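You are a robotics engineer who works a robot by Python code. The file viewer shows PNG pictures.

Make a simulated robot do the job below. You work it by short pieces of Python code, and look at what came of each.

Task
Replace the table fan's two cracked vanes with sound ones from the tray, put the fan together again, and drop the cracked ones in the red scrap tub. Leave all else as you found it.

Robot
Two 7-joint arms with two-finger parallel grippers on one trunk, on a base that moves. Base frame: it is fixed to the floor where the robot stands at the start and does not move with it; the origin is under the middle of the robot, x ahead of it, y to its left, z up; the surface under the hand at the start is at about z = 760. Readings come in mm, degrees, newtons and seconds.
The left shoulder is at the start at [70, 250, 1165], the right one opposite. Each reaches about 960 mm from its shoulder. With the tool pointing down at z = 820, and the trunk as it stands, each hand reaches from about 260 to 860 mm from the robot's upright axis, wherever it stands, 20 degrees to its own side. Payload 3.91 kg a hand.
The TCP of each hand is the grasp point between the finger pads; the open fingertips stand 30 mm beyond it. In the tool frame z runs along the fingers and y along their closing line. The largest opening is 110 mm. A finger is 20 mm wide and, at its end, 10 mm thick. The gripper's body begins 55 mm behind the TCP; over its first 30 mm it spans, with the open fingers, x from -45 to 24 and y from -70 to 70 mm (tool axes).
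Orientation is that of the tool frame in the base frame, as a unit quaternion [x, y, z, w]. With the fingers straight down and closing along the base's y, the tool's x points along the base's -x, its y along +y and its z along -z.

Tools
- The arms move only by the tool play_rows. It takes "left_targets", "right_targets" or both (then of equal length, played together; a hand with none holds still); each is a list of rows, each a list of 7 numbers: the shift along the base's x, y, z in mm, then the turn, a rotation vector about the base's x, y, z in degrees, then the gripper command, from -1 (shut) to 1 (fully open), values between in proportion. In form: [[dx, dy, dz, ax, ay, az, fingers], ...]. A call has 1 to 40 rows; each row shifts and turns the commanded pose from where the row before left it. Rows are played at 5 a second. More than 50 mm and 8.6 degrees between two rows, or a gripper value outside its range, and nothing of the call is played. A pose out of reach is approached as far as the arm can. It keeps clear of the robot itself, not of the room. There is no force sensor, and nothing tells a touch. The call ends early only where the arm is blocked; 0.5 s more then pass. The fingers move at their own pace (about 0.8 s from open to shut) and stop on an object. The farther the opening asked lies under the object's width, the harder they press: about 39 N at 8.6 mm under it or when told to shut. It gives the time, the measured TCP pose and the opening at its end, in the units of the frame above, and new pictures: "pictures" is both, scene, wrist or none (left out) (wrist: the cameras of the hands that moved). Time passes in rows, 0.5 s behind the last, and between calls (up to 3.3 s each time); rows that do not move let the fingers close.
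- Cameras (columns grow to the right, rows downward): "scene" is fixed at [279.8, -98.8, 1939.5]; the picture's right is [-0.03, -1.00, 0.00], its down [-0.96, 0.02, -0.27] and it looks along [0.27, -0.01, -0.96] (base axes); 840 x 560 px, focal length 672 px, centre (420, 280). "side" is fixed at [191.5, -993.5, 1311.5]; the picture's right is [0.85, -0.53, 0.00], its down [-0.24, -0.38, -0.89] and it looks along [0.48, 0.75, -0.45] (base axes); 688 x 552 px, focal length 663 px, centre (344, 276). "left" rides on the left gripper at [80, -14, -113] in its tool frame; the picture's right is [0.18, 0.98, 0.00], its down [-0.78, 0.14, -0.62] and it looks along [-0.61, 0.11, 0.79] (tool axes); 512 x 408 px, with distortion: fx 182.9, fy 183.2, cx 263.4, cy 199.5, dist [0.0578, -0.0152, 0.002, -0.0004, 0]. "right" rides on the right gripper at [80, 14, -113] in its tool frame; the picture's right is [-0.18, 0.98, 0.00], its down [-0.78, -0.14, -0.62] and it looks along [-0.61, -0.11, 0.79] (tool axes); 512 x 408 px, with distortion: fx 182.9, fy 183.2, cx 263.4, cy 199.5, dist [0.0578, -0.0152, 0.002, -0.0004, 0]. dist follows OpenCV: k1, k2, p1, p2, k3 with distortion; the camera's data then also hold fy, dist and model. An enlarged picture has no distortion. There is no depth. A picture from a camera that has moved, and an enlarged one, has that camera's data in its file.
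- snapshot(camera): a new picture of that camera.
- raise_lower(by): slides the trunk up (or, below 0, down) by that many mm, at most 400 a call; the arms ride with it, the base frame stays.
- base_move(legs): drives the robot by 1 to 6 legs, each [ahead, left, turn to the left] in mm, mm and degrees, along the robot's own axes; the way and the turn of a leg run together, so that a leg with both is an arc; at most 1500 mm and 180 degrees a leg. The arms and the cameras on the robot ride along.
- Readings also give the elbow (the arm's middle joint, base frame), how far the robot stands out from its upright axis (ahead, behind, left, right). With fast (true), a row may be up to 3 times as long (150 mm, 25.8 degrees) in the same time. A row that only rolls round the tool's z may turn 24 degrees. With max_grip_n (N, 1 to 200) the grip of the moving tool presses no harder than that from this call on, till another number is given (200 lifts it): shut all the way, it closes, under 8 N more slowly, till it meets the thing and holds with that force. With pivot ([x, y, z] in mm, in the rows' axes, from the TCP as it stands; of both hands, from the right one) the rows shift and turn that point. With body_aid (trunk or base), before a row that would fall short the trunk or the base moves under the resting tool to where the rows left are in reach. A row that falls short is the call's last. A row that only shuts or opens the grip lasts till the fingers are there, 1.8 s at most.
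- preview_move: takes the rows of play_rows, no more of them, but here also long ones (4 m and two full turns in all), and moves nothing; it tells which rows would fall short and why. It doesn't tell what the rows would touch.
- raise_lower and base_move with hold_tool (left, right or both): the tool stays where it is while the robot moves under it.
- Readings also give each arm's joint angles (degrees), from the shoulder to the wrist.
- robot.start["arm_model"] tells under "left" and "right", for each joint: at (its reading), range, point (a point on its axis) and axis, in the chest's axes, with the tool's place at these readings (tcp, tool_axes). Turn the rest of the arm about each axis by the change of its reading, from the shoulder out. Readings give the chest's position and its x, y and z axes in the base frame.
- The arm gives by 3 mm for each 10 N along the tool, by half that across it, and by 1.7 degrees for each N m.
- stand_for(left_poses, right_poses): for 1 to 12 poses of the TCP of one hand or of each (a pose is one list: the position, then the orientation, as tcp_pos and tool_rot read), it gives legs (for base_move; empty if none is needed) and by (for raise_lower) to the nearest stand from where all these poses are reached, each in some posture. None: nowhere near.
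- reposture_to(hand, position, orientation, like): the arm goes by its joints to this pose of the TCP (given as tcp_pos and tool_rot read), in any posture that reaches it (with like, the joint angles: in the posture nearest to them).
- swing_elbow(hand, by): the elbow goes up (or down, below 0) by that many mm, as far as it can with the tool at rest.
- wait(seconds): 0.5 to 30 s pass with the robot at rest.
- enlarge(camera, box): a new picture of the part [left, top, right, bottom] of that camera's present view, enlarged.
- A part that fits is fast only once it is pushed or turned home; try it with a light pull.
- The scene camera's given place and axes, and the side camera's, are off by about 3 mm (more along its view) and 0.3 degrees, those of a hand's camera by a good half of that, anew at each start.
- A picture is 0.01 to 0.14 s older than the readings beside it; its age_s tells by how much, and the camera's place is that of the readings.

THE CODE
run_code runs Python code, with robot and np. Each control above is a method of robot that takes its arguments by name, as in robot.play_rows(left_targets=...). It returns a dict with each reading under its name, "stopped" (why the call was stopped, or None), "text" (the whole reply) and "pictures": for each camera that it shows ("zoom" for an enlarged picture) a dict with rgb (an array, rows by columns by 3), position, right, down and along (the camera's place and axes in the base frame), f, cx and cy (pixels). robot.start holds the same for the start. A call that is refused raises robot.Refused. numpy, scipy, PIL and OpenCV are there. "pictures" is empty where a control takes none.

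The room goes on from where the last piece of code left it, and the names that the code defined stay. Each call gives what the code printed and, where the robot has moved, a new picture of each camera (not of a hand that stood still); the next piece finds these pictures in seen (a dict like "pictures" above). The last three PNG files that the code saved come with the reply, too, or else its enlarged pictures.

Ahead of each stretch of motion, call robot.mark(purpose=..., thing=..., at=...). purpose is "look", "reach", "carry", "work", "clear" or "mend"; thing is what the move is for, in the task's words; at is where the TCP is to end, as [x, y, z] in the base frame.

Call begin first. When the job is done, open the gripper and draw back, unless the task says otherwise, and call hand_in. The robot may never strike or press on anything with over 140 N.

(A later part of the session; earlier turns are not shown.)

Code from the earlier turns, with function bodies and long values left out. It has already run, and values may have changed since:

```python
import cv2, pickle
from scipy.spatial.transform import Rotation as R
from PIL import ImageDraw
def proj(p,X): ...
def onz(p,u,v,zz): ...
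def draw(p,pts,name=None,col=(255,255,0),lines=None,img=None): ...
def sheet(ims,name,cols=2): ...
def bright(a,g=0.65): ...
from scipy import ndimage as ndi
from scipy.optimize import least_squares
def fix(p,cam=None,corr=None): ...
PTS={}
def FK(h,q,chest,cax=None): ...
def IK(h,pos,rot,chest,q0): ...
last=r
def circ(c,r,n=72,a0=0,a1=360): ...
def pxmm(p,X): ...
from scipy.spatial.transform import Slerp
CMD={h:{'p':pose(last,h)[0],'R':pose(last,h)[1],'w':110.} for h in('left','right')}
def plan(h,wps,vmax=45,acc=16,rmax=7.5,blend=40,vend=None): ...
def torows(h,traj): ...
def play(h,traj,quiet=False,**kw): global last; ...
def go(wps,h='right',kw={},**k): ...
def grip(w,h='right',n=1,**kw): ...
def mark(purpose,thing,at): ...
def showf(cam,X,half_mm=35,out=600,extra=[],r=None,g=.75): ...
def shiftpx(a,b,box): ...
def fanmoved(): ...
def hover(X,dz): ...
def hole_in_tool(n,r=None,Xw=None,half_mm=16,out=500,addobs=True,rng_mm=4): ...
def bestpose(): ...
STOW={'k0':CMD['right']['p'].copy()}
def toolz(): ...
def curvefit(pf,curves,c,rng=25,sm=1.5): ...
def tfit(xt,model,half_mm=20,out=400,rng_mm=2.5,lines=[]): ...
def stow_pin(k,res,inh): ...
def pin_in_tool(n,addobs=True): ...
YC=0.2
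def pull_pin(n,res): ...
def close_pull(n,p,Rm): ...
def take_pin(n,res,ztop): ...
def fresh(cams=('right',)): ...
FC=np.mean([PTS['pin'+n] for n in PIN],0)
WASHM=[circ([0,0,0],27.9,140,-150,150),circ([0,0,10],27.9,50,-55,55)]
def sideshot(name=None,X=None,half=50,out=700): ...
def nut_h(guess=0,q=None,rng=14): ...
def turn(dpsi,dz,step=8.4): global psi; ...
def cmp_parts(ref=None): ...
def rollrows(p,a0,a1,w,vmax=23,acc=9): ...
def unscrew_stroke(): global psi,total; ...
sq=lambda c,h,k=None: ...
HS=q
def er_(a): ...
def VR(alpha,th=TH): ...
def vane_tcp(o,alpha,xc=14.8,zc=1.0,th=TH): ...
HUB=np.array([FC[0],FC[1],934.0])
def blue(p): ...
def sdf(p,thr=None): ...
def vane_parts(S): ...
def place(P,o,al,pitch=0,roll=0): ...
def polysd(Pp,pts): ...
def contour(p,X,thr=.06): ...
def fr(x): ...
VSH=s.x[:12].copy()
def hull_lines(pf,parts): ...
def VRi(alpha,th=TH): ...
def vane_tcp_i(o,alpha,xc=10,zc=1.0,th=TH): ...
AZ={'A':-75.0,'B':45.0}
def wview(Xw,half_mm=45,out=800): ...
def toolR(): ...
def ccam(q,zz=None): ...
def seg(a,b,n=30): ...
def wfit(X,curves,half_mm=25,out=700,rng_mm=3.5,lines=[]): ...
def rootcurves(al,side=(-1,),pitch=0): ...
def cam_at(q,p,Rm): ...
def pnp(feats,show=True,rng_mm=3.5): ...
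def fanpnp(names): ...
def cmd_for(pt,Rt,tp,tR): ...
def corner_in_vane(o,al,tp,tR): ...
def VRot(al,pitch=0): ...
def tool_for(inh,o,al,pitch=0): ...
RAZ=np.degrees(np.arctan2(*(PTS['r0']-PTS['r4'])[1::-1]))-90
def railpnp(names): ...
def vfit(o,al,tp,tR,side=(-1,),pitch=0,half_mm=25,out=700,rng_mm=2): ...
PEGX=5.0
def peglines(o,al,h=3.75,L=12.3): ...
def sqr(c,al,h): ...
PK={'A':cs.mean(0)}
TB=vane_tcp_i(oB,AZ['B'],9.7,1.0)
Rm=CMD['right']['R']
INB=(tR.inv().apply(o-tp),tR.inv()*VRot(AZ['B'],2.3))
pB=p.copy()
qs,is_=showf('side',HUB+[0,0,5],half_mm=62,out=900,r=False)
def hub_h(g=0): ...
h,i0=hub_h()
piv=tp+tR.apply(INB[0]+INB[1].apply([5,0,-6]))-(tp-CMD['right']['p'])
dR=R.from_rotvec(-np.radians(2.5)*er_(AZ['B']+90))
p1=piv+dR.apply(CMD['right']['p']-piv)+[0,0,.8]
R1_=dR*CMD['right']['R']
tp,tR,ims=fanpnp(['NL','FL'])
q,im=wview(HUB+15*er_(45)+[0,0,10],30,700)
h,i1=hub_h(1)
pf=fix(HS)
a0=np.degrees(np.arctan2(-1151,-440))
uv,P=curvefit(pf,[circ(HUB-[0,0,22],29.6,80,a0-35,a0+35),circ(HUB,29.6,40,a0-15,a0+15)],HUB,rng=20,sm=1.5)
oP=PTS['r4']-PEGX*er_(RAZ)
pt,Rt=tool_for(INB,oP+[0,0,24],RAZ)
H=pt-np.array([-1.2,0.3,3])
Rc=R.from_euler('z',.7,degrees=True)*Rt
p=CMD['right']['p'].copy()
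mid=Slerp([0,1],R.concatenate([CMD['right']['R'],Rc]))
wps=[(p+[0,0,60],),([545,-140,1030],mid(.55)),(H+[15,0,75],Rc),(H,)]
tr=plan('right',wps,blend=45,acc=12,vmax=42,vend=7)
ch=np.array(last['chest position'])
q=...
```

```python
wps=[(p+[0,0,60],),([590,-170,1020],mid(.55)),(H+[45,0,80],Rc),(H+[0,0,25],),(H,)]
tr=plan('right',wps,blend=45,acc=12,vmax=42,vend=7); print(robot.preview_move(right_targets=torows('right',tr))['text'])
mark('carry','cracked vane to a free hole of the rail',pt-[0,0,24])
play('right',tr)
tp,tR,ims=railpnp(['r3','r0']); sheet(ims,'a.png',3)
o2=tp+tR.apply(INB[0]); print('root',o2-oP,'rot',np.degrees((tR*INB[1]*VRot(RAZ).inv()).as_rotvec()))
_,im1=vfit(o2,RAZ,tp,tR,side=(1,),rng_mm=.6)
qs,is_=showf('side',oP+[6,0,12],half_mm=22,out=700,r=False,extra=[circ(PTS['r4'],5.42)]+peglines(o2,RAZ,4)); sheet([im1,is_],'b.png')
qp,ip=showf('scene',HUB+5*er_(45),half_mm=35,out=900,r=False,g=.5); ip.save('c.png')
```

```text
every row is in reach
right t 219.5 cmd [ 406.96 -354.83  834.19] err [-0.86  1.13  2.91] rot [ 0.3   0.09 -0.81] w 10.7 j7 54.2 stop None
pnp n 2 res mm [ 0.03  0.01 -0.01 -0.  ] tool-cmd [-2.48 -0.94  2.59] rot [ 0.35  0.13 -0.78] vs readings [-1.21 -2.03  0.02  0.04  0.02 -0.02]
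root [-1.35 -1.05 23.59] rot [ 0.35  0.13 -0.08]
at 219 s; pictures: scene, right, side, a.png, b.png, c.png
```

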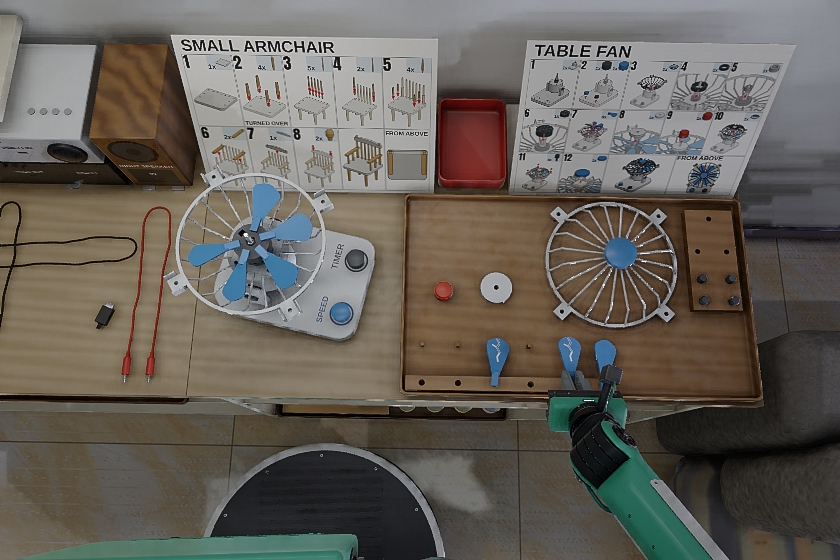

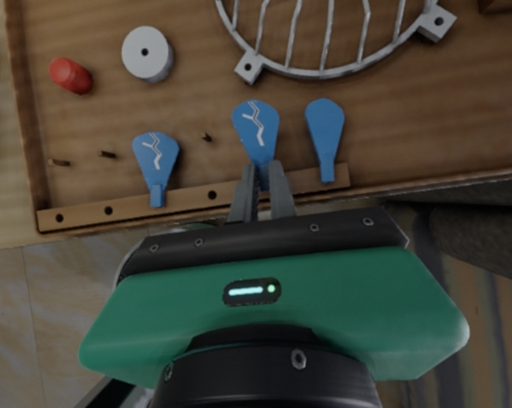

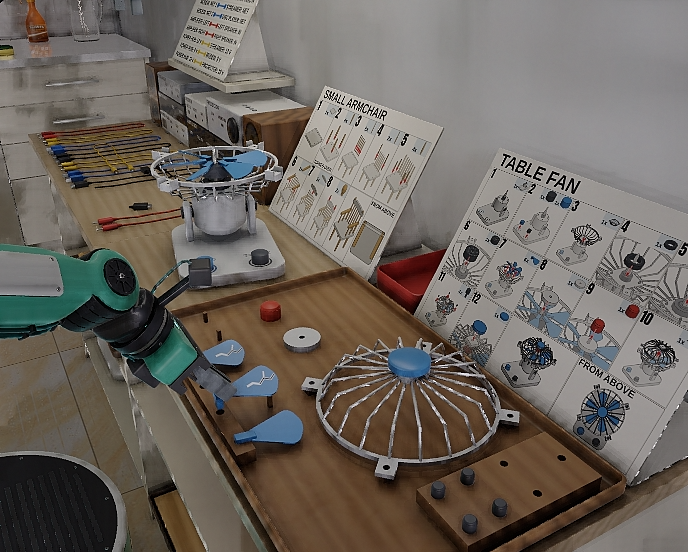

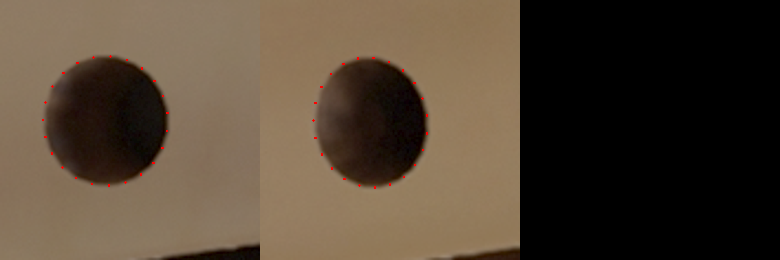

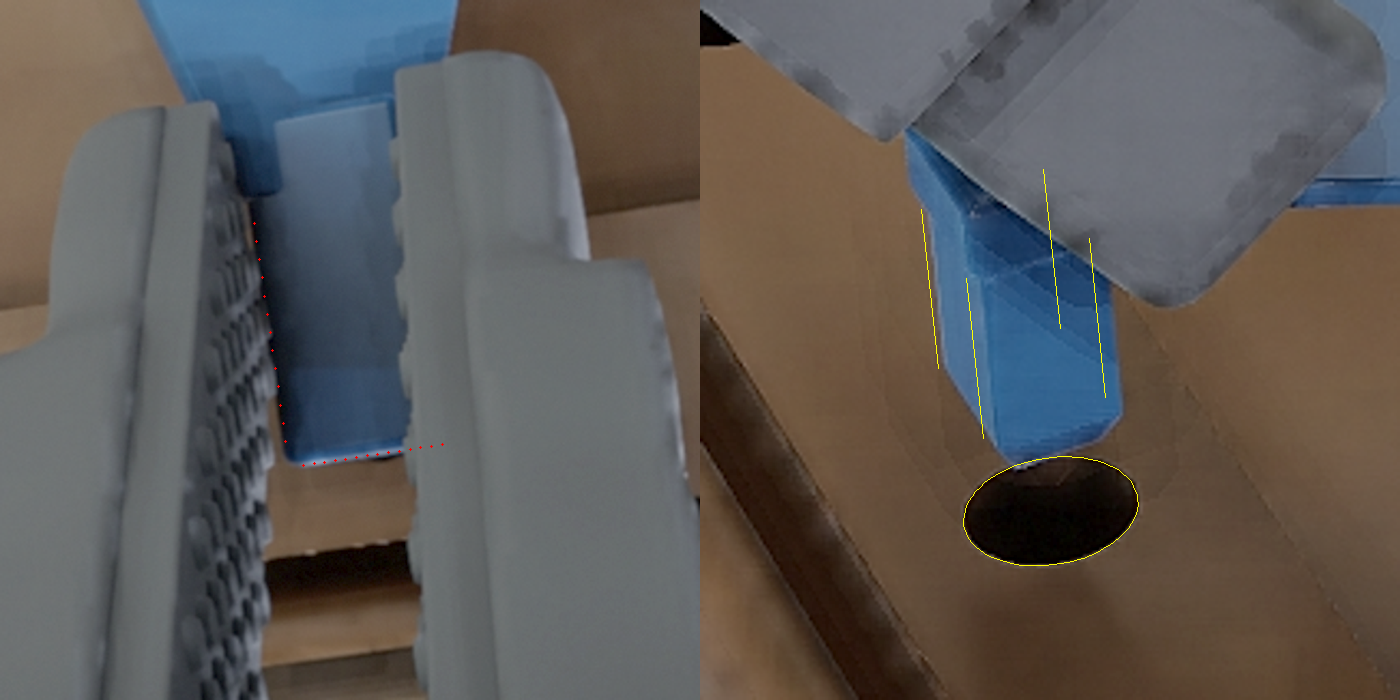

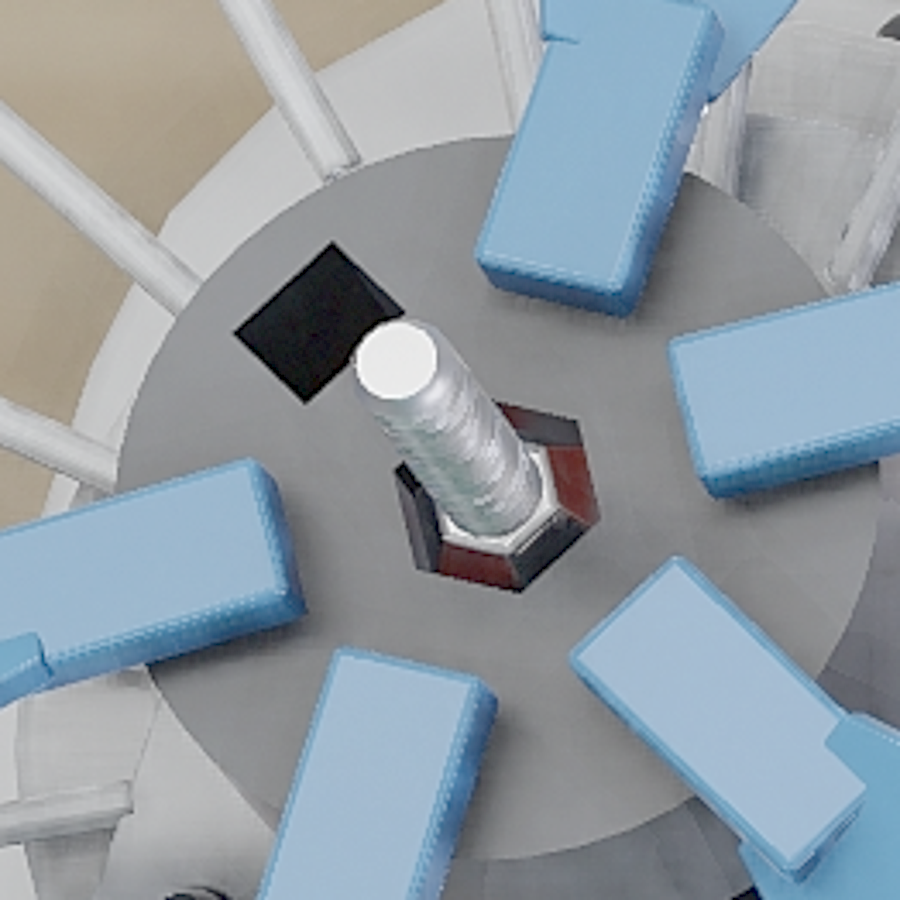

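```python
PTS['r1']=(PTS['r0']+PTS['r2'])/2
qpf=fix(qp); cs=np.array([onz(qpf,u,v,934.3) for u,v in[(233,332),(333,241),(404,312),(305,404)]]); sh=onz(qpf,396,360,965)
cs[:,:2]+=FC[:2]-sh[:2]; PK['B']=cs.mean(0); dd=(cs[0]-cs[3]+cs[1]-cs[2]); d=PK['B']-HUB
print('shaft err',sh-FC,'pocket',PK['B'],'r',np.hypot(*d[:2]),'az',np.degrees(np.arctan2(d[1],d[0])),'edge az',np.degrees(np.arctan2(dd[1],dd[0])),np.linalg.norm(cs[1]-cs[0]),np.linalg.norm(cs[2]-cs[1]))
tp,tR,ims=railpnp(['r3','r1','r0'])
o2,im1=vfit(tp+tR.apply(INB[0])+[.5,-.2,0],RAZ,tp,tR,side=(1,),rng_mm=.4); print('root',o2-oP)
INB=(tR.inv().apply(o2-tp),INB[1])
d=oP-o2; p=CMD['right']['p']+[d[0],d[1],0]
go([(p-[0,0,6],),(p-[0,0,13],)],acc=3,vmax=6,blend=3)
tp,tR,ims=railpnp(['r3','r1','r0']); o2=tp+tR.apply(INB[0]); print('root',o2-oP)
assert (o2-oP)[2]<11.8
go([(CMD['right']['p']-[0,0,(o2-oP)[2]-.2],)],acc=3,vmax=6)
tp,tR,ims=railpnp(['r3','r1','r0']); o2=tp+tR.apply(INB[0]); print('root',o2-oP)
qs,is_=showf('side',oP+[6,0,8],half_mm=22,out=700,r=False); is_.save('a.png')
assert abs((o2-oP)[2])<1.5
mark('clear','cracked vane in the rail',CMD['right']['p']+[0,0,22]); grip(20,n=2,quiet=True)
oS=2*PTS['r4']-PTS['r3']-PEGX*er_(RAZ); alS=RAZ
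pc,Rc=cmd_for(vane_tcp_i(oS,alS,9.7,1.2),VRi(alS),tp,tR)
mark('reach','right spare vane',pc+(tp-CMD['right']['p']))
p=CMD['right']['p'].copy()
go([(p+[0,0,32],),(pc+[0,0,32],Rc),(pc+[0,0,13],)],acc=8,blend=14)
tp,tR,ims=railpnp(['r3','r1','r0'])
o,im=vfit(oS,alS,tp,tR,side=(1,)); print('spare',o-oS,'corner',corner_in_vane(o,alS,tp,tR)); sheet([is_,im],'a.png'); sheet(ims,'b.png',3)
```

```text
shaft err [-0.22 -0.17 13.16] pocket [645.53 171.97 934.3 ] r 20.174989057299758 az 44.68192530490268 edge az 43.96831785267022 10.34414540424422 8.272279972842648
pnp n 3 res mm [ 0.04  0.01 -0.04  0.01  0.02 -0.01] tool-cmd [-2.49 -0.95  2.76] rot [ 0.32  0.13 -0.78] vs readings [-1.22 -2.05  0.19  0.01  0.02 -0.02]
root [-0.89 -1.58 23.76]
right t 220.7 cmd [ 407.84 -353.25  821.19] err [-1.34 -1.65  2.81] rot [ 0.15  0.05 -0.74] w 10.7 j7 57.3 stop None
pnp n 3 res mm [ 0.01  0.    0.    0.04 -0.01 -0.04] tool-cmd [-2.2  -0.87  2.58] rot [ 0.17  0.16 -0.78] vs readings [-0.77 -0.17  0.15  0.02  0.01 -0.04]
root [ 0.28 -0.   10.58]
right t 221.9 cmd [ 407.84 -353.25  810.81] err [-0.54 -0.35  2.29] rot [ 0.19 -0.17 -0.85] w 10.7 j7 59.6 stop None
pnp n 3 res mm [ 0.02 -0.   -0.02  0.04  0.   -0.03] tool-cmd [-2.08 -1.01  3.06] rot [ 0.21 -0.09 -0.82] vs readings [-1.25 -0.83  0.32  0.04  0.01  0.01]
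root [ 0.53 -0.12  0.68]
right t 224.9 cmd [ 406.18 -415.22  823.69] err [-0.98  0.12  2.21] rot [ 0.17 -0.01 -1.01] w 19.8 j7 42.5 stop None
pnp n 2 res mm [ 0.01  0.01 -0.    0.  ] tool-cmd [-2.29 -0.29  2.58] rot [ 0.13 -0.   -0.91] vs readings [-1.31 -0.31 -0.18 -0.    0.02  0.06]
spare [-0.24 -0.95  0.  ] corner [ 9.61  1.63 13.71]
at 225 s; pictures: scene, right, side, a.png, b.png
```

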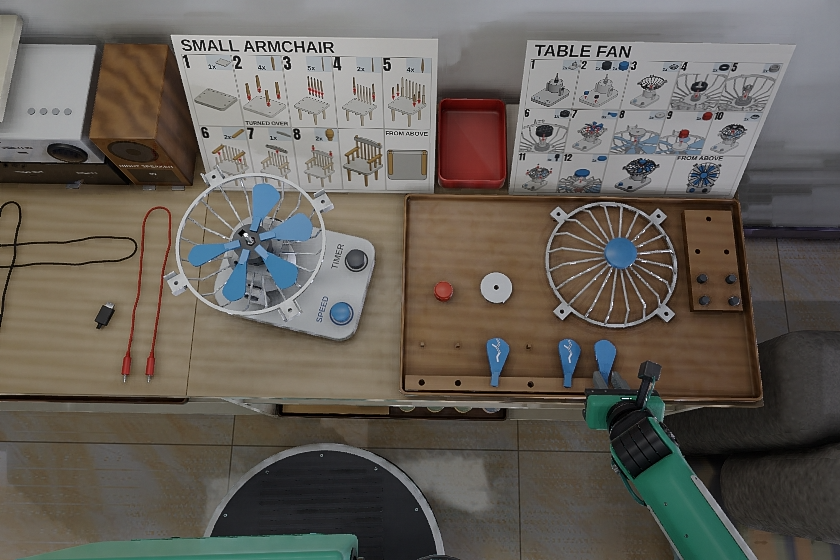

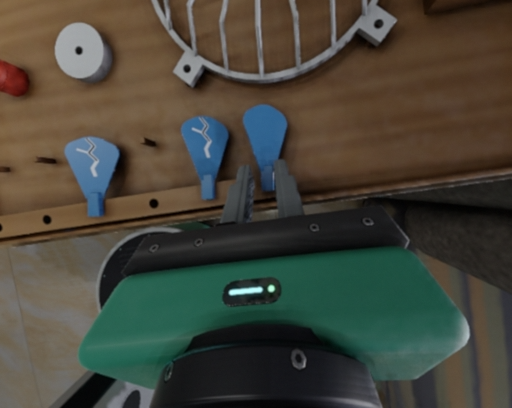

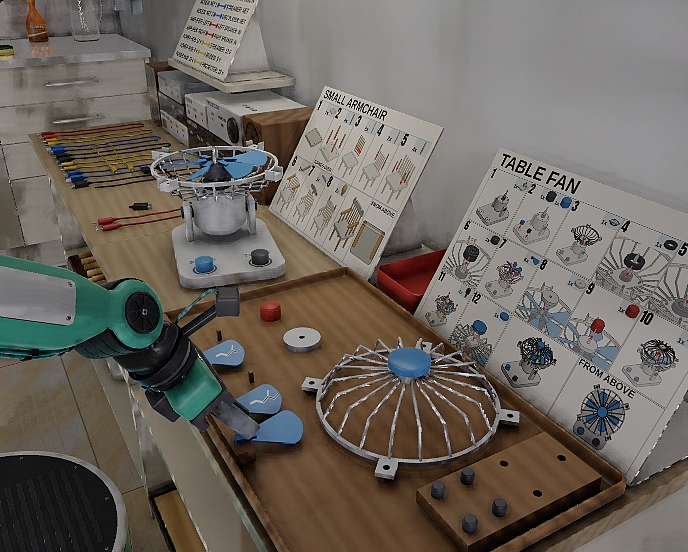

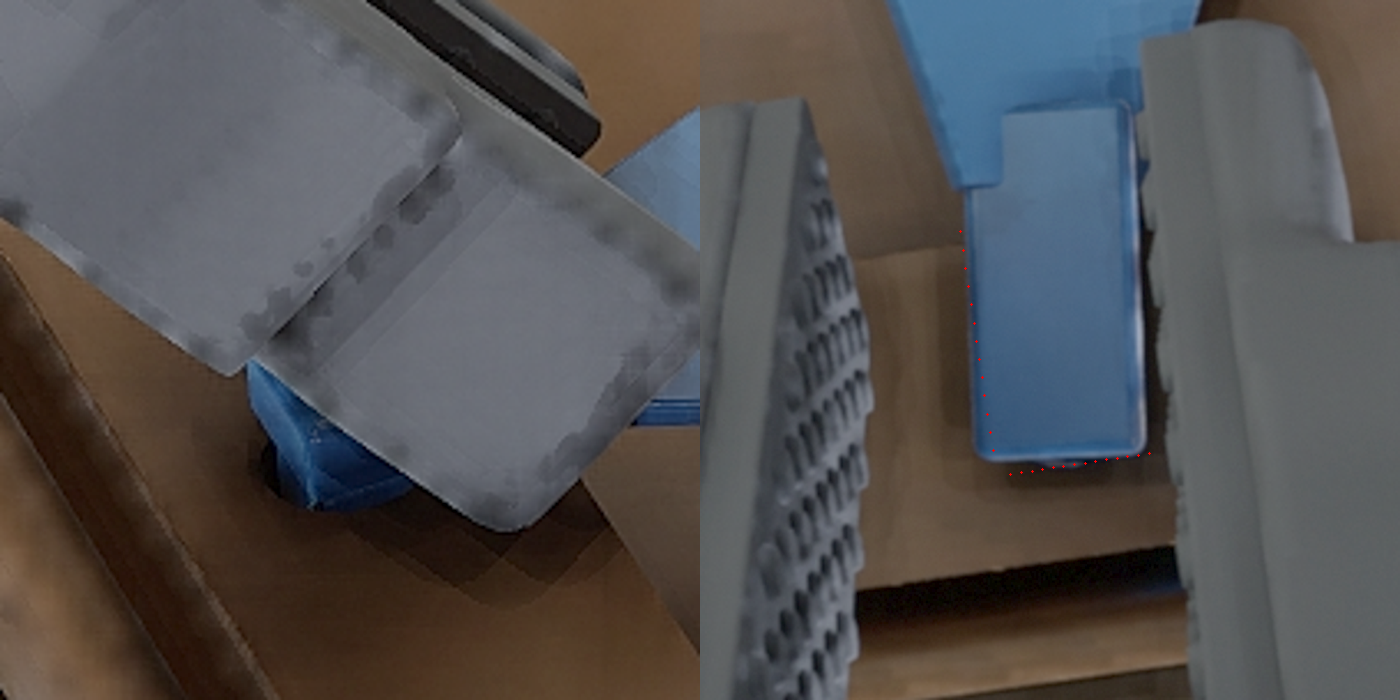

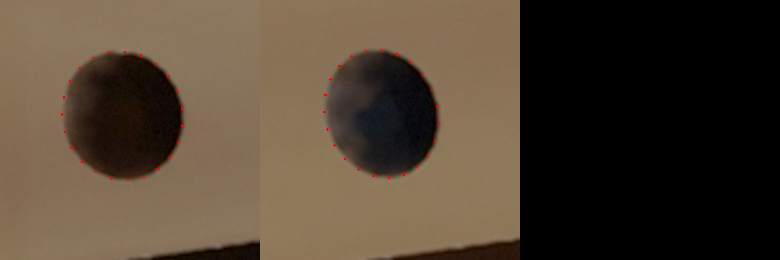

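```python
def contour2(pf,X,thr=.06,step=5):
    m=(blue(pf)>thr).astype(np.uint8); m=cv2.morphologyEx(m,cv2.MORPH_OPEN,np.ones((3,3),np.uint8)); lab,n=ndi.label(m); u,v=proj(pf,X)
    c=max(cv2.findContours((lab==lab[int(v),int(u)]).astype(np.uint8),cv2.RETR_EXTERNAL,cv2.CHAIN_APPROX_NONE)[0],key=len)[:,0]+.5
    H_,W_=m.shape; c=c[(c[:,0]>3)&(c[:,1]>3)&(c[:,0]<W_-3)&(c[:,1]<H_-3)]
    return c[::step]
def handhulls(tp,tR,w):
    hs=[]
    for s_ in(-1,1):
        hs.append(tp+tR.apply([[x,s_*(w/2+y),zz] for x in(-11.5,11.5) for y,zz in((-1,31.5),(12,31.5),(-1,-55),(26,-55),(17,3))]))
    return hs
def vane_pose(views,o0,al0,hand=None,pitch0=0,prior=None):
    VW=[]
    for pf in views:
        c=contour2(pf,place(np.array([55,0,3.]),o0,al0))
        for hl in hand or []: c=c[polysd(proj(pf,hl),c)>3]
        VW.append((pf,c))
    def f(x):
        out=[]
        for pf,c in VW:
            d=np.min([polysd(proj(pf,place(P,x[:3],*x[3:])),c) for P in vane_parts(VSH)],0); out.append((d+.5)/pxmm(pf,x[:3])/.2)
        return np.r_[np.concatenate(out),(x[2]-o0[2])/.3,x[5]/3]
    s=least_squares(f,np.r_[o0,al0,pitch0,0],loss='cauchy')
    ims=[]
    for pf,c in VW:
        qb=dict(pf); qb['rgb']=bright(pf['rgb'],.8); im=draw(qb,None,lines=hull_lines(pf,[place(P,s.x[:3],*s.x[3:]) for P in vane_parts(VSH)])); ims.append(im)
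    return s.x,ims
Xv=oS+42*er_(RAZ-6)+[0,0,3]
qw,_=wview(Xv,55,600); v1=cam_at(qw,tp,tR)
v2=fix(showf('side',Xv,half_mm=55,out=600,r=False,g=1)[0]); v3=fix(showf('scene',Xv,half_mm=55,out=600,r=False,g=1)[0])
x,ims=vane_pose([v1,v2,v3],oS+[0,.4,0],RAZ-6,handhulls(tp,tR,20)); print(x[:3]-oS,x[3:]); sheet(ims,'a.png',3)
```

```text
[0.39 0.48 0.9 ] [-8.82  3.05 -0.46]
at 225 s; pictures: a.png
```

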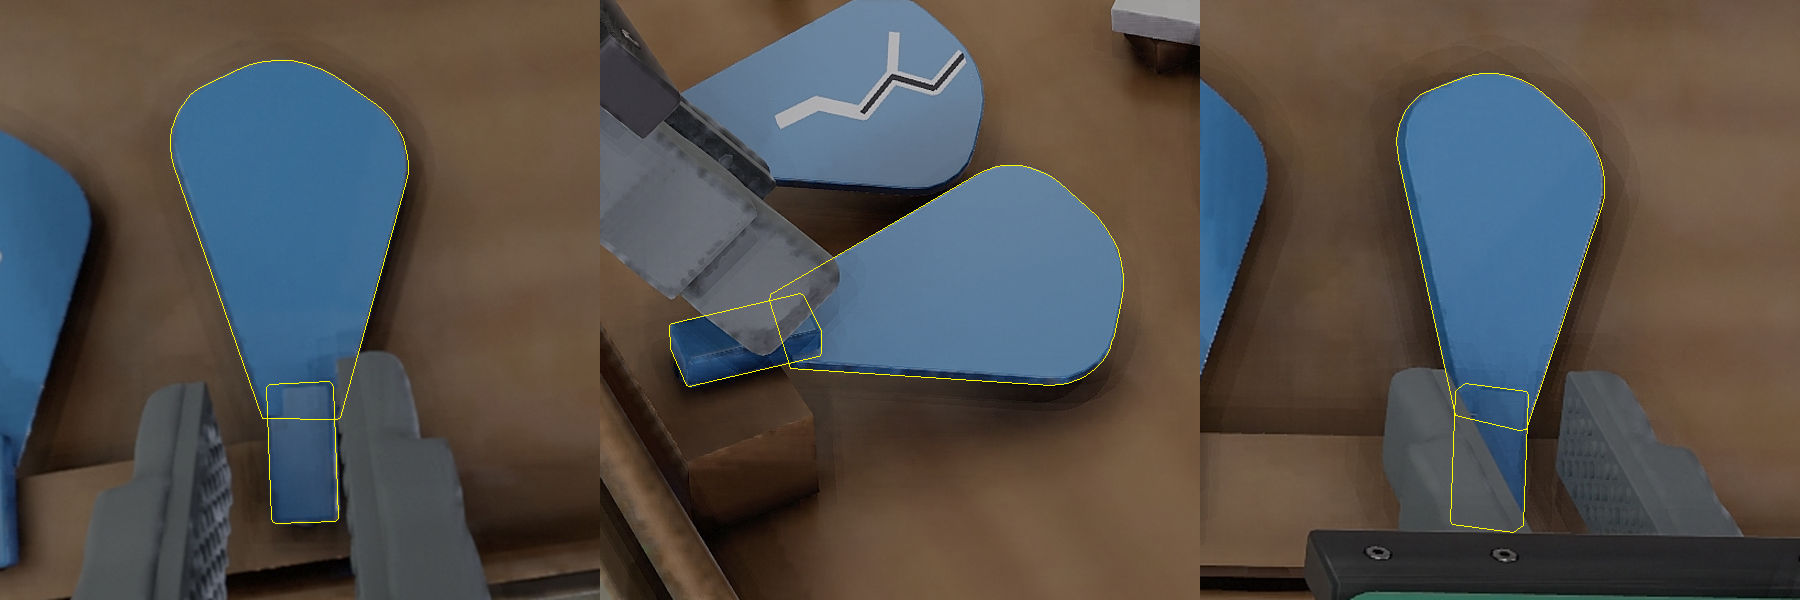

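```python
oS2=x[:3].copy(); alS,piS=x[3],x[4]; Rv=VRot(alS,piS)
REL=(Rv.inv().apply([0,0,0]),)
Rrel=VRot(0).inv()*VRi(0); prel=vane_tcp_i([0,0,0],0,9.7,1.0)
pc,Rc=cmd_for(oS2+Rv.apply(prel),Rv*Rrel,tp,tR)
go([(pc+[0,0,7],Rc),(pc,)],acc=4,rmax=5,blend=3)
tp,tR,ims=railpnp(['r3','r1'])
c=Rv.inv().apply(tp+tR.apply([-10,YC,30])-oS2); print('corner',c)
assert abs(c[0]-9.7)<1.3 and abs(c[1])<1.3 and 0<c[2]<2.2
p=CMD['right']['p']-c[1]*er_(alS+90)-[0,0,max(0,c[2]-1.3)]; Rm=CMD['right']['R']
play('right',[(p,Rm,0)]*4)
assert 9<last['right_grip_width']<13
mark('carry','sound vane to the far pocket of the hub',TB)
up_=Rv.apply([0,0,1])
play('right',[(p+up_*d,Rm,0) for d in(1,3,7,13,21,30,36)])
tp,tR,ims=railpnp(['r3','r1'])
og=tp+tR.apply(Rrel.inv().apply(-prel)); Xv=og+42*er_(alS)
qw,_=wview(Xv,55,600); v1=cam_at(qw,tp,tR)
v2=fix(showf('side',Xv,half_mm=55,out=600,r=False,g=1)[0]); v3=fix(showf('scene',Xv,half_mm=55,out=600,r=False,g=1)[0])
x2,ims=vane_pose([v1,v3],og,alS,handhulls(tp,tR,11),piS); print(x2[:3]-og,x2[3:],'expected',(tR*Rrel.inv()).as_euler('ZYX',degrees=True))
qb=dict(v2); ims.append(draw(qb,None,lines=hull_lines(v2,[place(P,x2[:3],*x2[3:]) for P in vane_parts(VSH)])+[place(np.array([[5+a*4,b*4.8,c] for c in(0,-12.3)]),x2[:3],*x2[3:]) for a in(-1,1) for b in(-1,1)])); sheet(ims,'a.png',3)
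```

```text
right t 226.8 cmd [ 408.44 -415.78  811.79] err [-0.44 -0.12  3.01] rot [ 0.36  0.03 -0.96] w 19.8 j7 50.9 stop None
pnp n 2 res mm [ 0.01  0.01 -0.01 -0.  ] tool-cmd [-2.03 -0.77  2.92] rot [ 0.42  0.02 -0.96] vs readings [-0.85 -0.29  0.12  0.03  0.01  0.02]
corner [ 9.97 -0.26  1.35]
right t 228.2 cmd [ 408.48 -415.53  811.74] err [-0.18 -0.07  3.16] rot [ 0.22  0.15 -0.89] w 11.2 j7 51.1 stop None
right t 230.0 cmd [ 410.37 -415.82  847.69] err [-1.97  0.42  2.91] rot [ 0.25  0.03 -1.  ] w 11.2 j7 44.3 stop None
pnp n 2 res mm [ 0.02 -0.   -0.01  0.  ] tool-cmd [-2.68 -0.95  2.58] rot [ 0.32  0.08 -0.93] vs readings [-0.73 -1.27 -0.28  0.01  0.01  0.03]
[ 0.51  0.06 -2.3 ] [-9.24  2.67 -0.35] expected [-8.83  3.17  0.22]
at 230 s; pictures: scene, right, side, a.png
```

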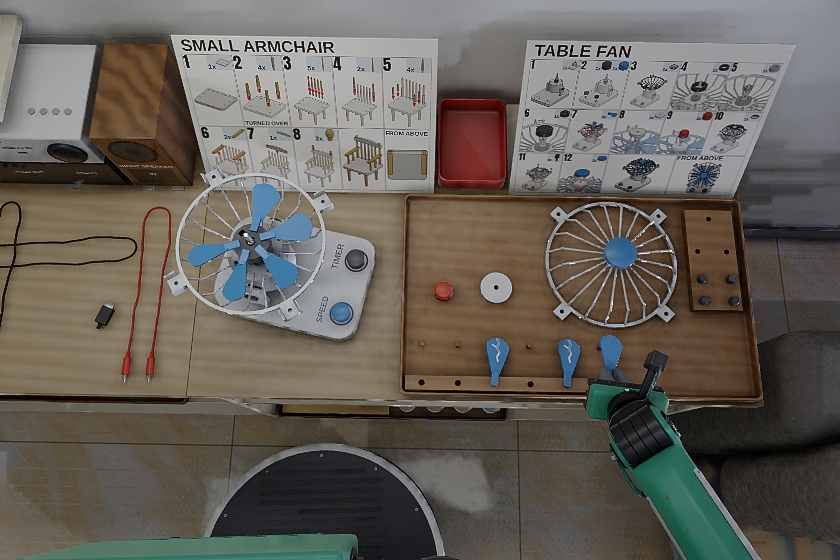

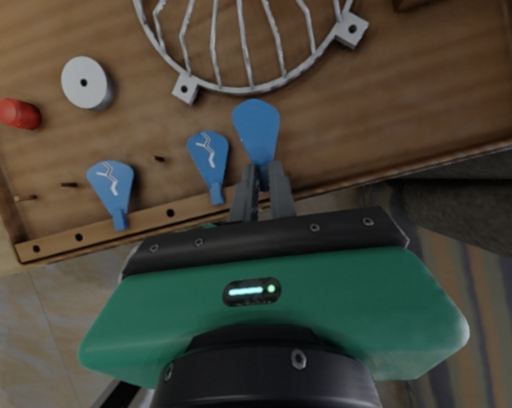

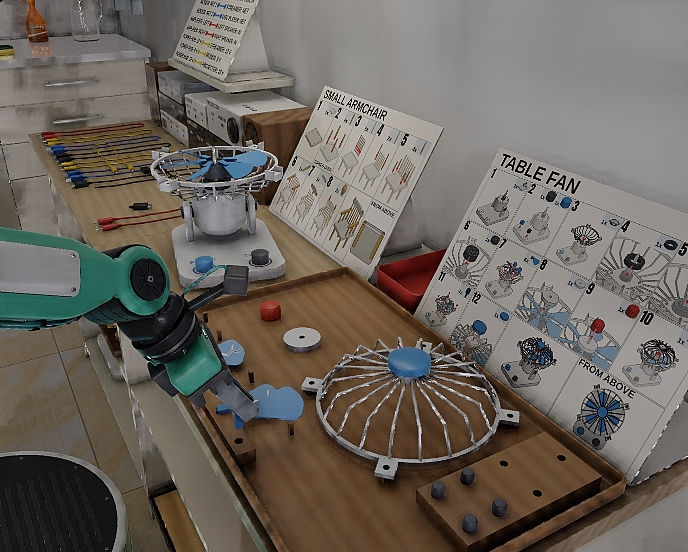

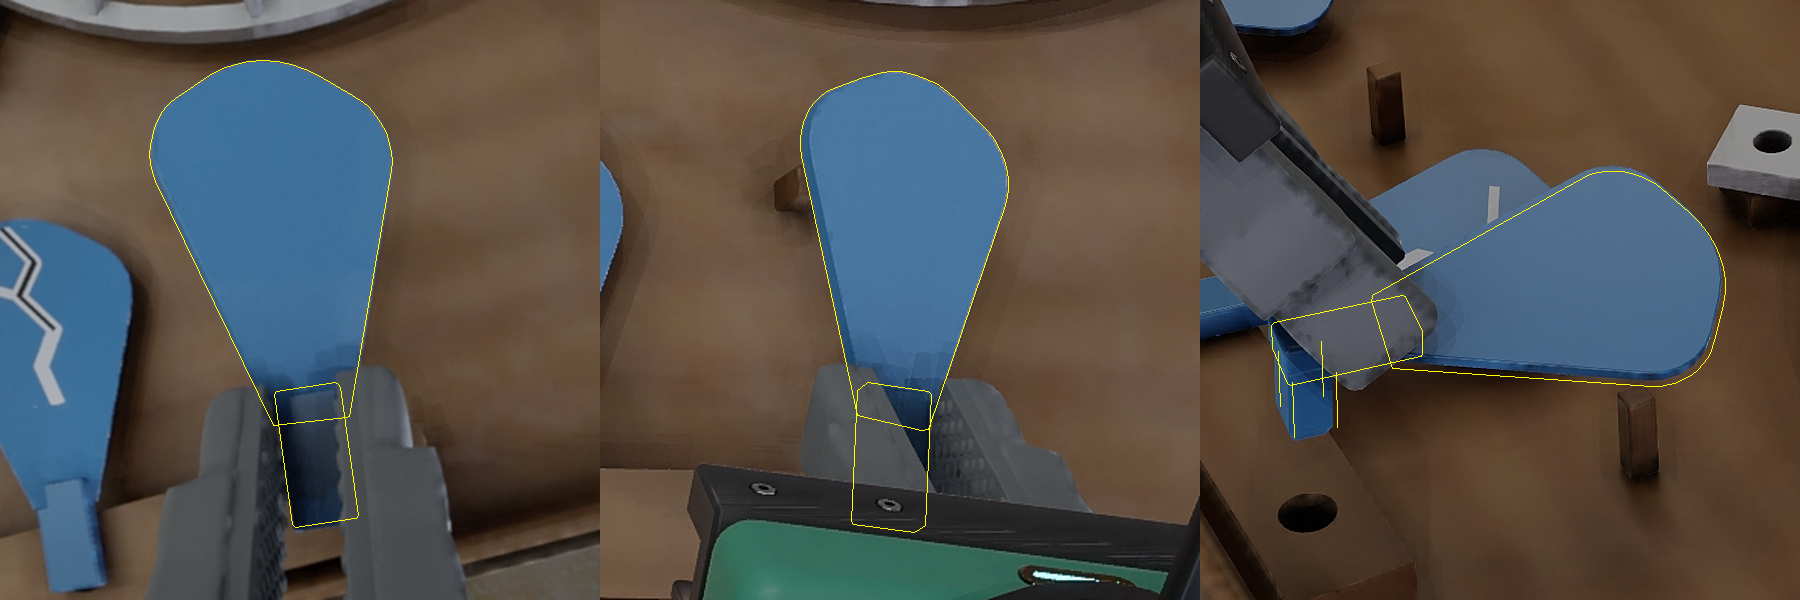

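```python
o2,im0=vfit(og+[0,0,-.3],alS-.4,tp,tR,side=(1,),pitch=piS,rng_mm=.8); print('root vs nominal',o2-og)
INS=(tR.inv().apply(o2-tp),tR.inv()*VRot(-9.2,3.0))
AZ['B']=44.5; oK=PK['B']-PEGX*er_(AZ['B'])
pt,Rt=tool_for(INS,oK+[0,0,20],AZ['B'])
H=pt-np.array([-2.0,0.6,3.3]); Rc=R.from_rotvec(np.radians([0.05,-.25,.67]))*Rt
p=CMD['right']['p'].copy(); mid=Slerp([0,1],R.concatenate([CMD['right']['R'],Rc]))
wps=[(p+[35,0,70],),([590,-170,1025],mid(.45)),(H+[0,0,60],Rc),(H,)]
tr=plan('right',wps,blend=32,acc=12,vmax=42,vend=6); print(robot.preview_move(right_targets=torows('right',tr))['text'])
print([ (a-H).round(0) for a,b,c in tr[-7:]])
play('right',tr)
tp,tR,ims=fanpnp(['NL','FL','FR']); sheet(ims,'b.png',3)
o2,im1=vfit(tp+tR.apply(INS[0]),AZ['B'],tp,tR,side=(1,),rng_mm=.6); print('in hand change',tR.inv().apply(o2-tp)-INS[0],'root',o2-oK,'rot',np.degrees((tR*INS[1]*VRot(AZ['B']).inv()).as_rotvec()))
def pegl(o,al): return [place(np.array([[5+a*4,b*4.8,c] for c in(0,-12.3)]),o,al) for a in(-1,1) for b in(-1,1)]
pk=place(np.array([[4.2,5.1,0],[4.2,-5.1,0],[-4.2,-5.1,0],[-4.2,5.1,0],[4.2,5.1,0]]),PK['B'],AZ['B'])
qs,is_=showf('side',oK+[3,3,12],half_mm=22,out=700,r=False,g=.55,extra=[pk]+pegl(o2,AZ['B'])); sheet([im1,is_],'a.png')
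```

```text
root vs nominal [-0.26 -0.27 -0.3 ]
every row is in reach
[array([ -8., -52.,  57.]), array([ -3., -19.,  58.]), array([-1., -3., 48.]), array([ 0.,  0., 30.]), array([ 0.,  0., 14.]), array([0., 0., 4.]), array([0., 0., 0.])]
right t 235.9 cmd [644.52 168.69 982.62] err [-1.02  0.11  1.88] rot [ 0.17  0.22 -0.81] w 11.2 j7 43.9 stop None
pnp n 3 res mm [-0.02 -0.04 -0.02  0.05  0.03 -0.01] tool-cmd [-1.87  0.78  3.26] rot [ 0.17  0.35 -0.85] vs readings [-0.56  0.48  0.61 -0.07  0.1  -0.04]
in hand change [-0.31 -0.29 -0.22] root [-0.4   0.24 19.96] rot [ 0.22  0.1  -0.18]
at 236 s; pictures: scene, right, side, b.png, a.png
```

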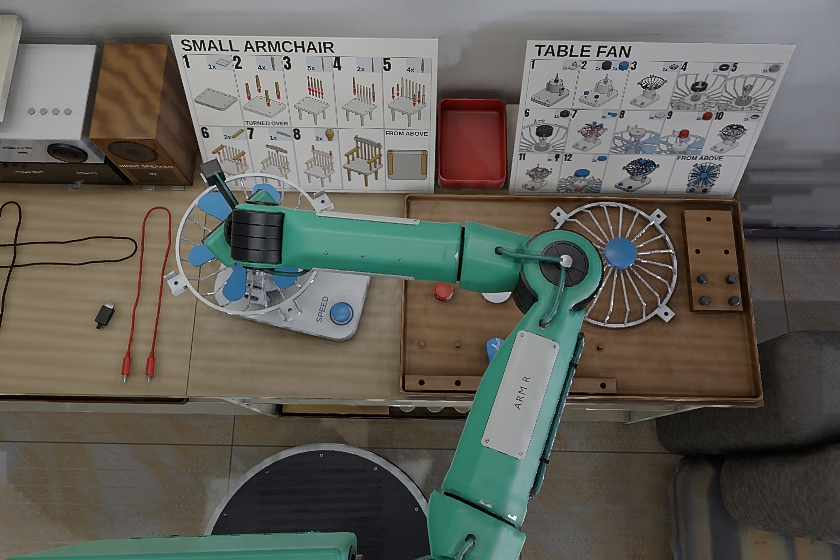

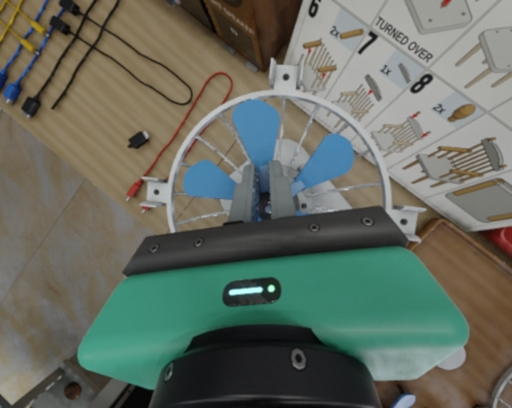

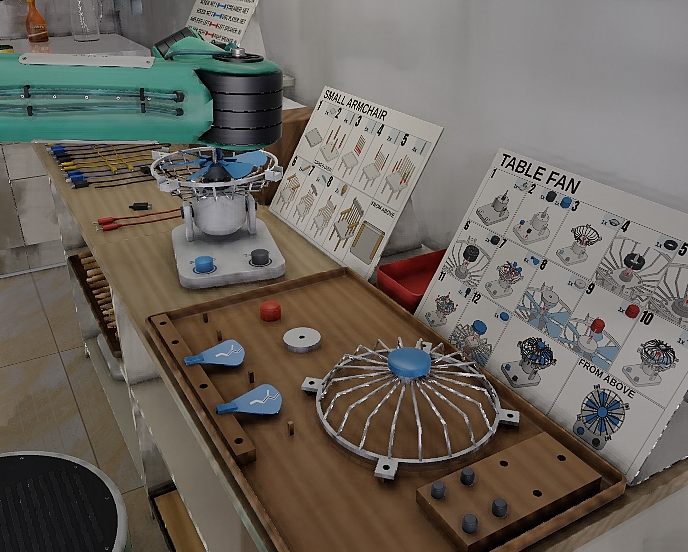

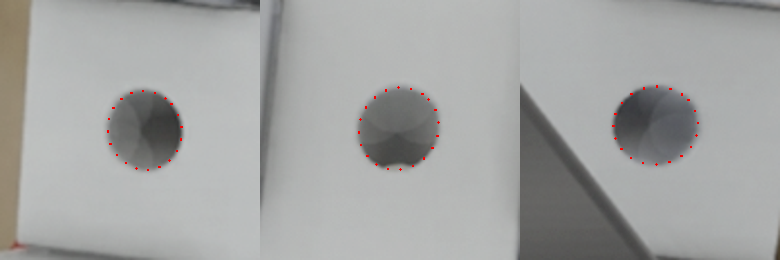

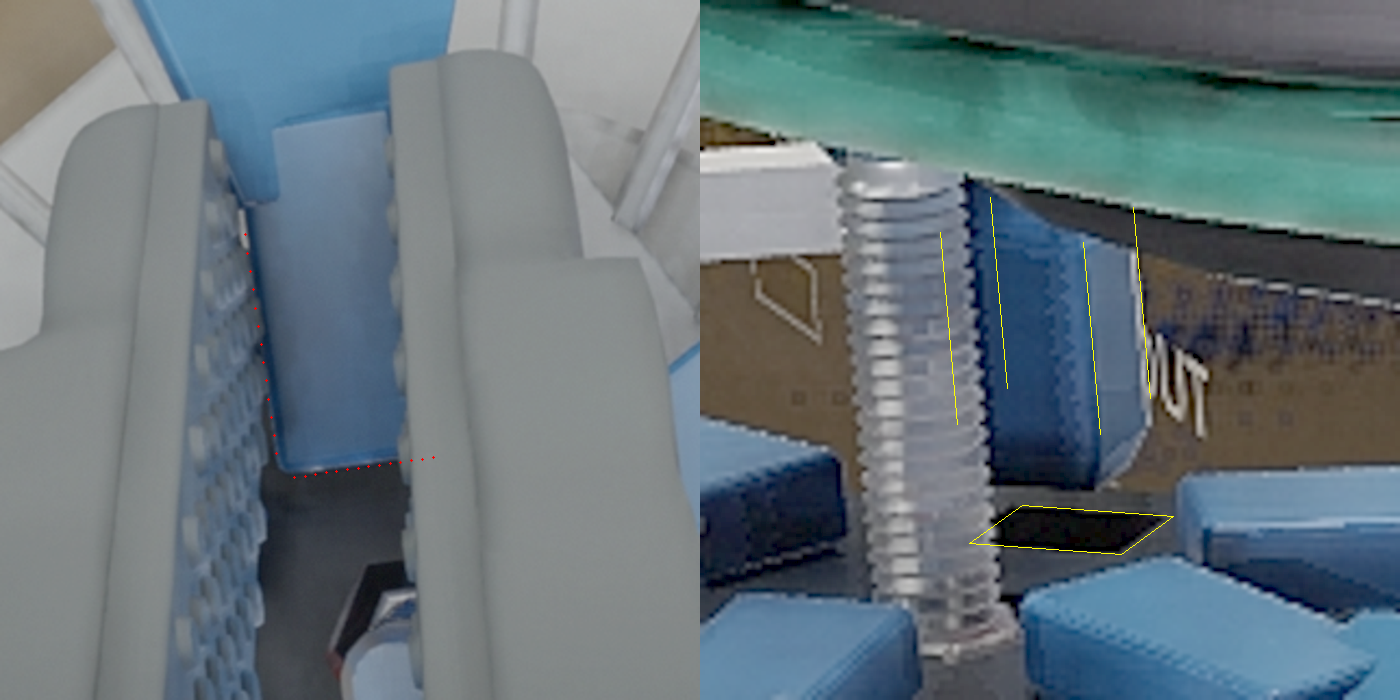

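```python
p=CMD['right']['p']+[0.35,-0.5,0]
go([(p-[0,0,3],),(p-[0,0,10],)],acc=2.5,vmax=5,blend=2)
tp,tR,ims=fanpnp(['NL','FL','FR']); o2=tp+tR.apply(INS[0]); print('root',o2-oK)
assert (o2-oK)[2]<11
go([(CMD['right']['p']-[0,0,(o2-oK)[2]+1.5],)],acc=2.5,vmax=5)
tp,tR,ims=fanpnp(['NL','FL','FR']); o2,im1=vfit(tp+tR.apply(INS[0]),AZ['B'],tp,tR,side=(1,),rng_mm=.6); print('in hand change',tR.inv().apply(o2-tp)-INS[0],'root',o2-oK); fanmoved()
h,i1=hub_h(); print('hub',h); sheet([im1,i1],'a.png')
```

```text
right t 236.9 cmd [644.87 168.19 972.62] err [-0.67  1.41  2.88] rot [ 0.17  0.22 -0.81] w 11.2 j7 44.4 stop None
pnp n 3 res mm [-0.02 -0.01 -0.01  0.03  0.02 -0.  ] tool-cmd [-2.4   0.99  4.19] rot [ 0.15  0.33 -0.85] vs readings [-1.98 -0.01  0.91 -0.05  0.1   0.03]
root [-0.1  -0.   10.89]
right t 238.1 cmd [644.87 168.19 960.23] err [-0.57  0.91  6.07] rot [ 0.39  0.07 -0.9 ] w 11.2 j7 44.5 stop None
pnp n 3 res mm [-0.02 -0.04 -0.04  0.06  0.05 -0.01] tool-cmd [-1.83  0.8   6.26] rot [ 0.21  0.24 -0.84] vs readings [-0.91 -0.24  0.38 -0.17  0.12  0.05]
in hand change [-0.36 -0.31 -0.25] root [-0.   -0.24  0.57]
fan base shift mm: [(array([-0.08,  0.01]), 0.99), (array([-0.08,  0.02]), 0.99), (array([-0.15,  0.05]), 0.97)]
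hub 0.48795436668047504
at 238 s; pictures: scene, right, side, a.png
```

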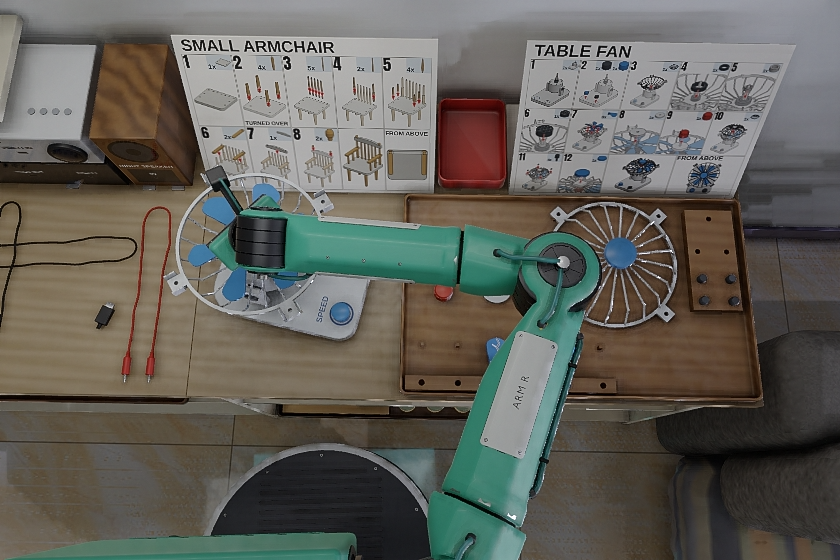

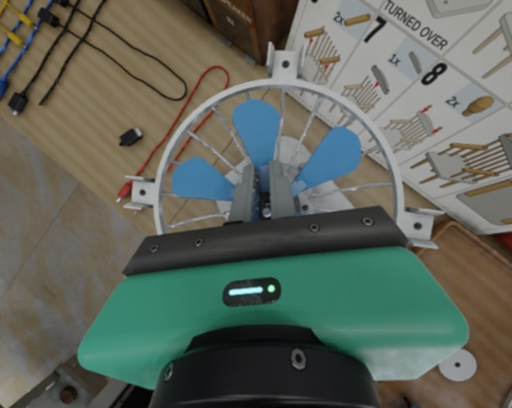

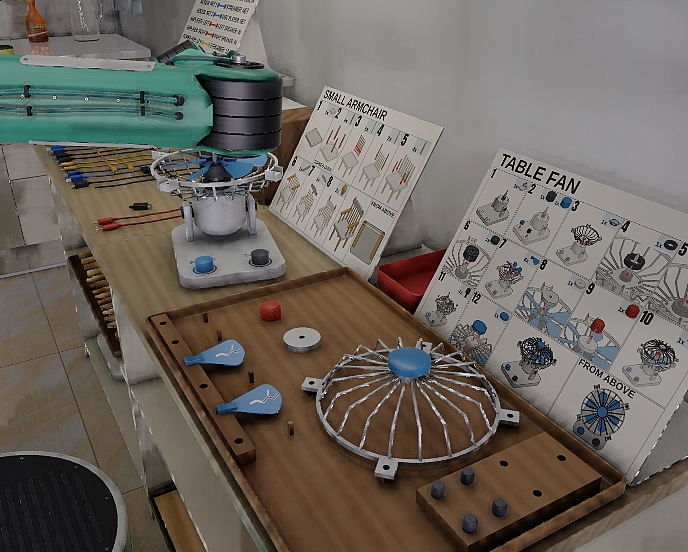

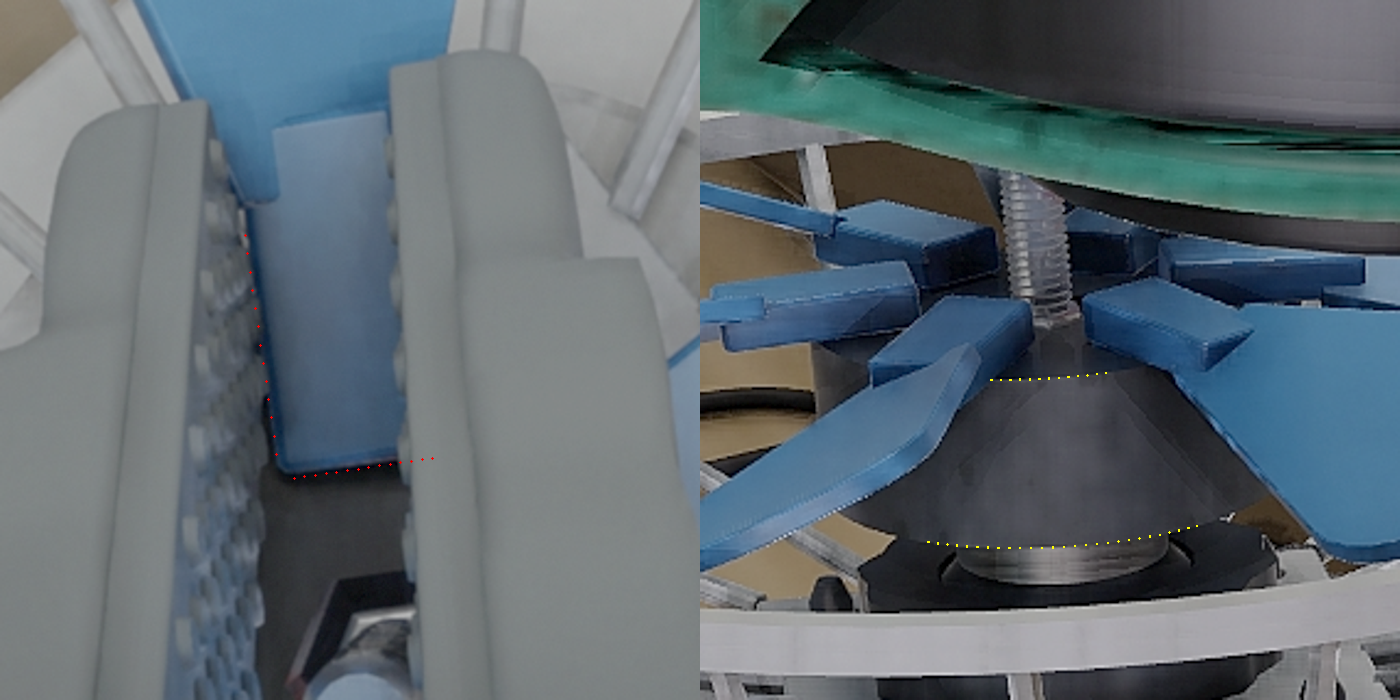

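```python
print('elbow',last['right_elbow'])
p=CMD['right']['p']+[0,0,2.4]; Rm=CMD['right']['R']
mark('clear','sound vane in the hub',p+[0,0,50])
play('right',[(p,Rm,0),(p,Rm,17.5),(p,Rm,17.5)],quiet=True)
pW,RW=STOW['washer']
mark('reach','clamp disc on the tray',pW+[0,0,1.5])
mid=Slerp([0,1],R.concatenate([Rm,RW]))
wps=[(p+[0,0,70],None,19),([610,-70,1020],mid(.65),60),(pW+[0,0,85],RW,70),(pW+[0,0,27],)]
tr=plan('right',wps,blend=32,acc=12); print([(a-p).round(0) for a,b,c in tr[:6]])
play('right',tr,max_grip_n=200); print('elbow',last['right_elbow'])
dz=toolz()-775
res,q,uv,im=tfit([0,0,dz],WASHM,half_mm=45,out=600,rng_mm=3); print(dz,res)
HSc2,i4=showf('scene',[FC[0],FC[1],940],half_mm=50,out=1000,r=False); sheet([i4,im],'a.png')
```

```text
elbow [497.7, -274.6, 1132.0]
[array([0., 0., 8.]), array([ 0.,  0., 27.]), array([-0., -2., 55.]), array([ -3., -23.,  69.]), array([ -8., -55.,  67.]), array([-13., -87.,  65.])]
right t 243.8 cmd [ 590.6 -245.3  822. ] err [-1.4  0.   4.1] rot [ 0.2  -0.11 -0.67] w 69.6 j7 -76.7 stop None
elbow [314.8, -470.4, 1128.6]
51.16319421888613 [ 0.2  -0.07 51.16]
at 244 s; pictures: scene, right, side, a.png
```

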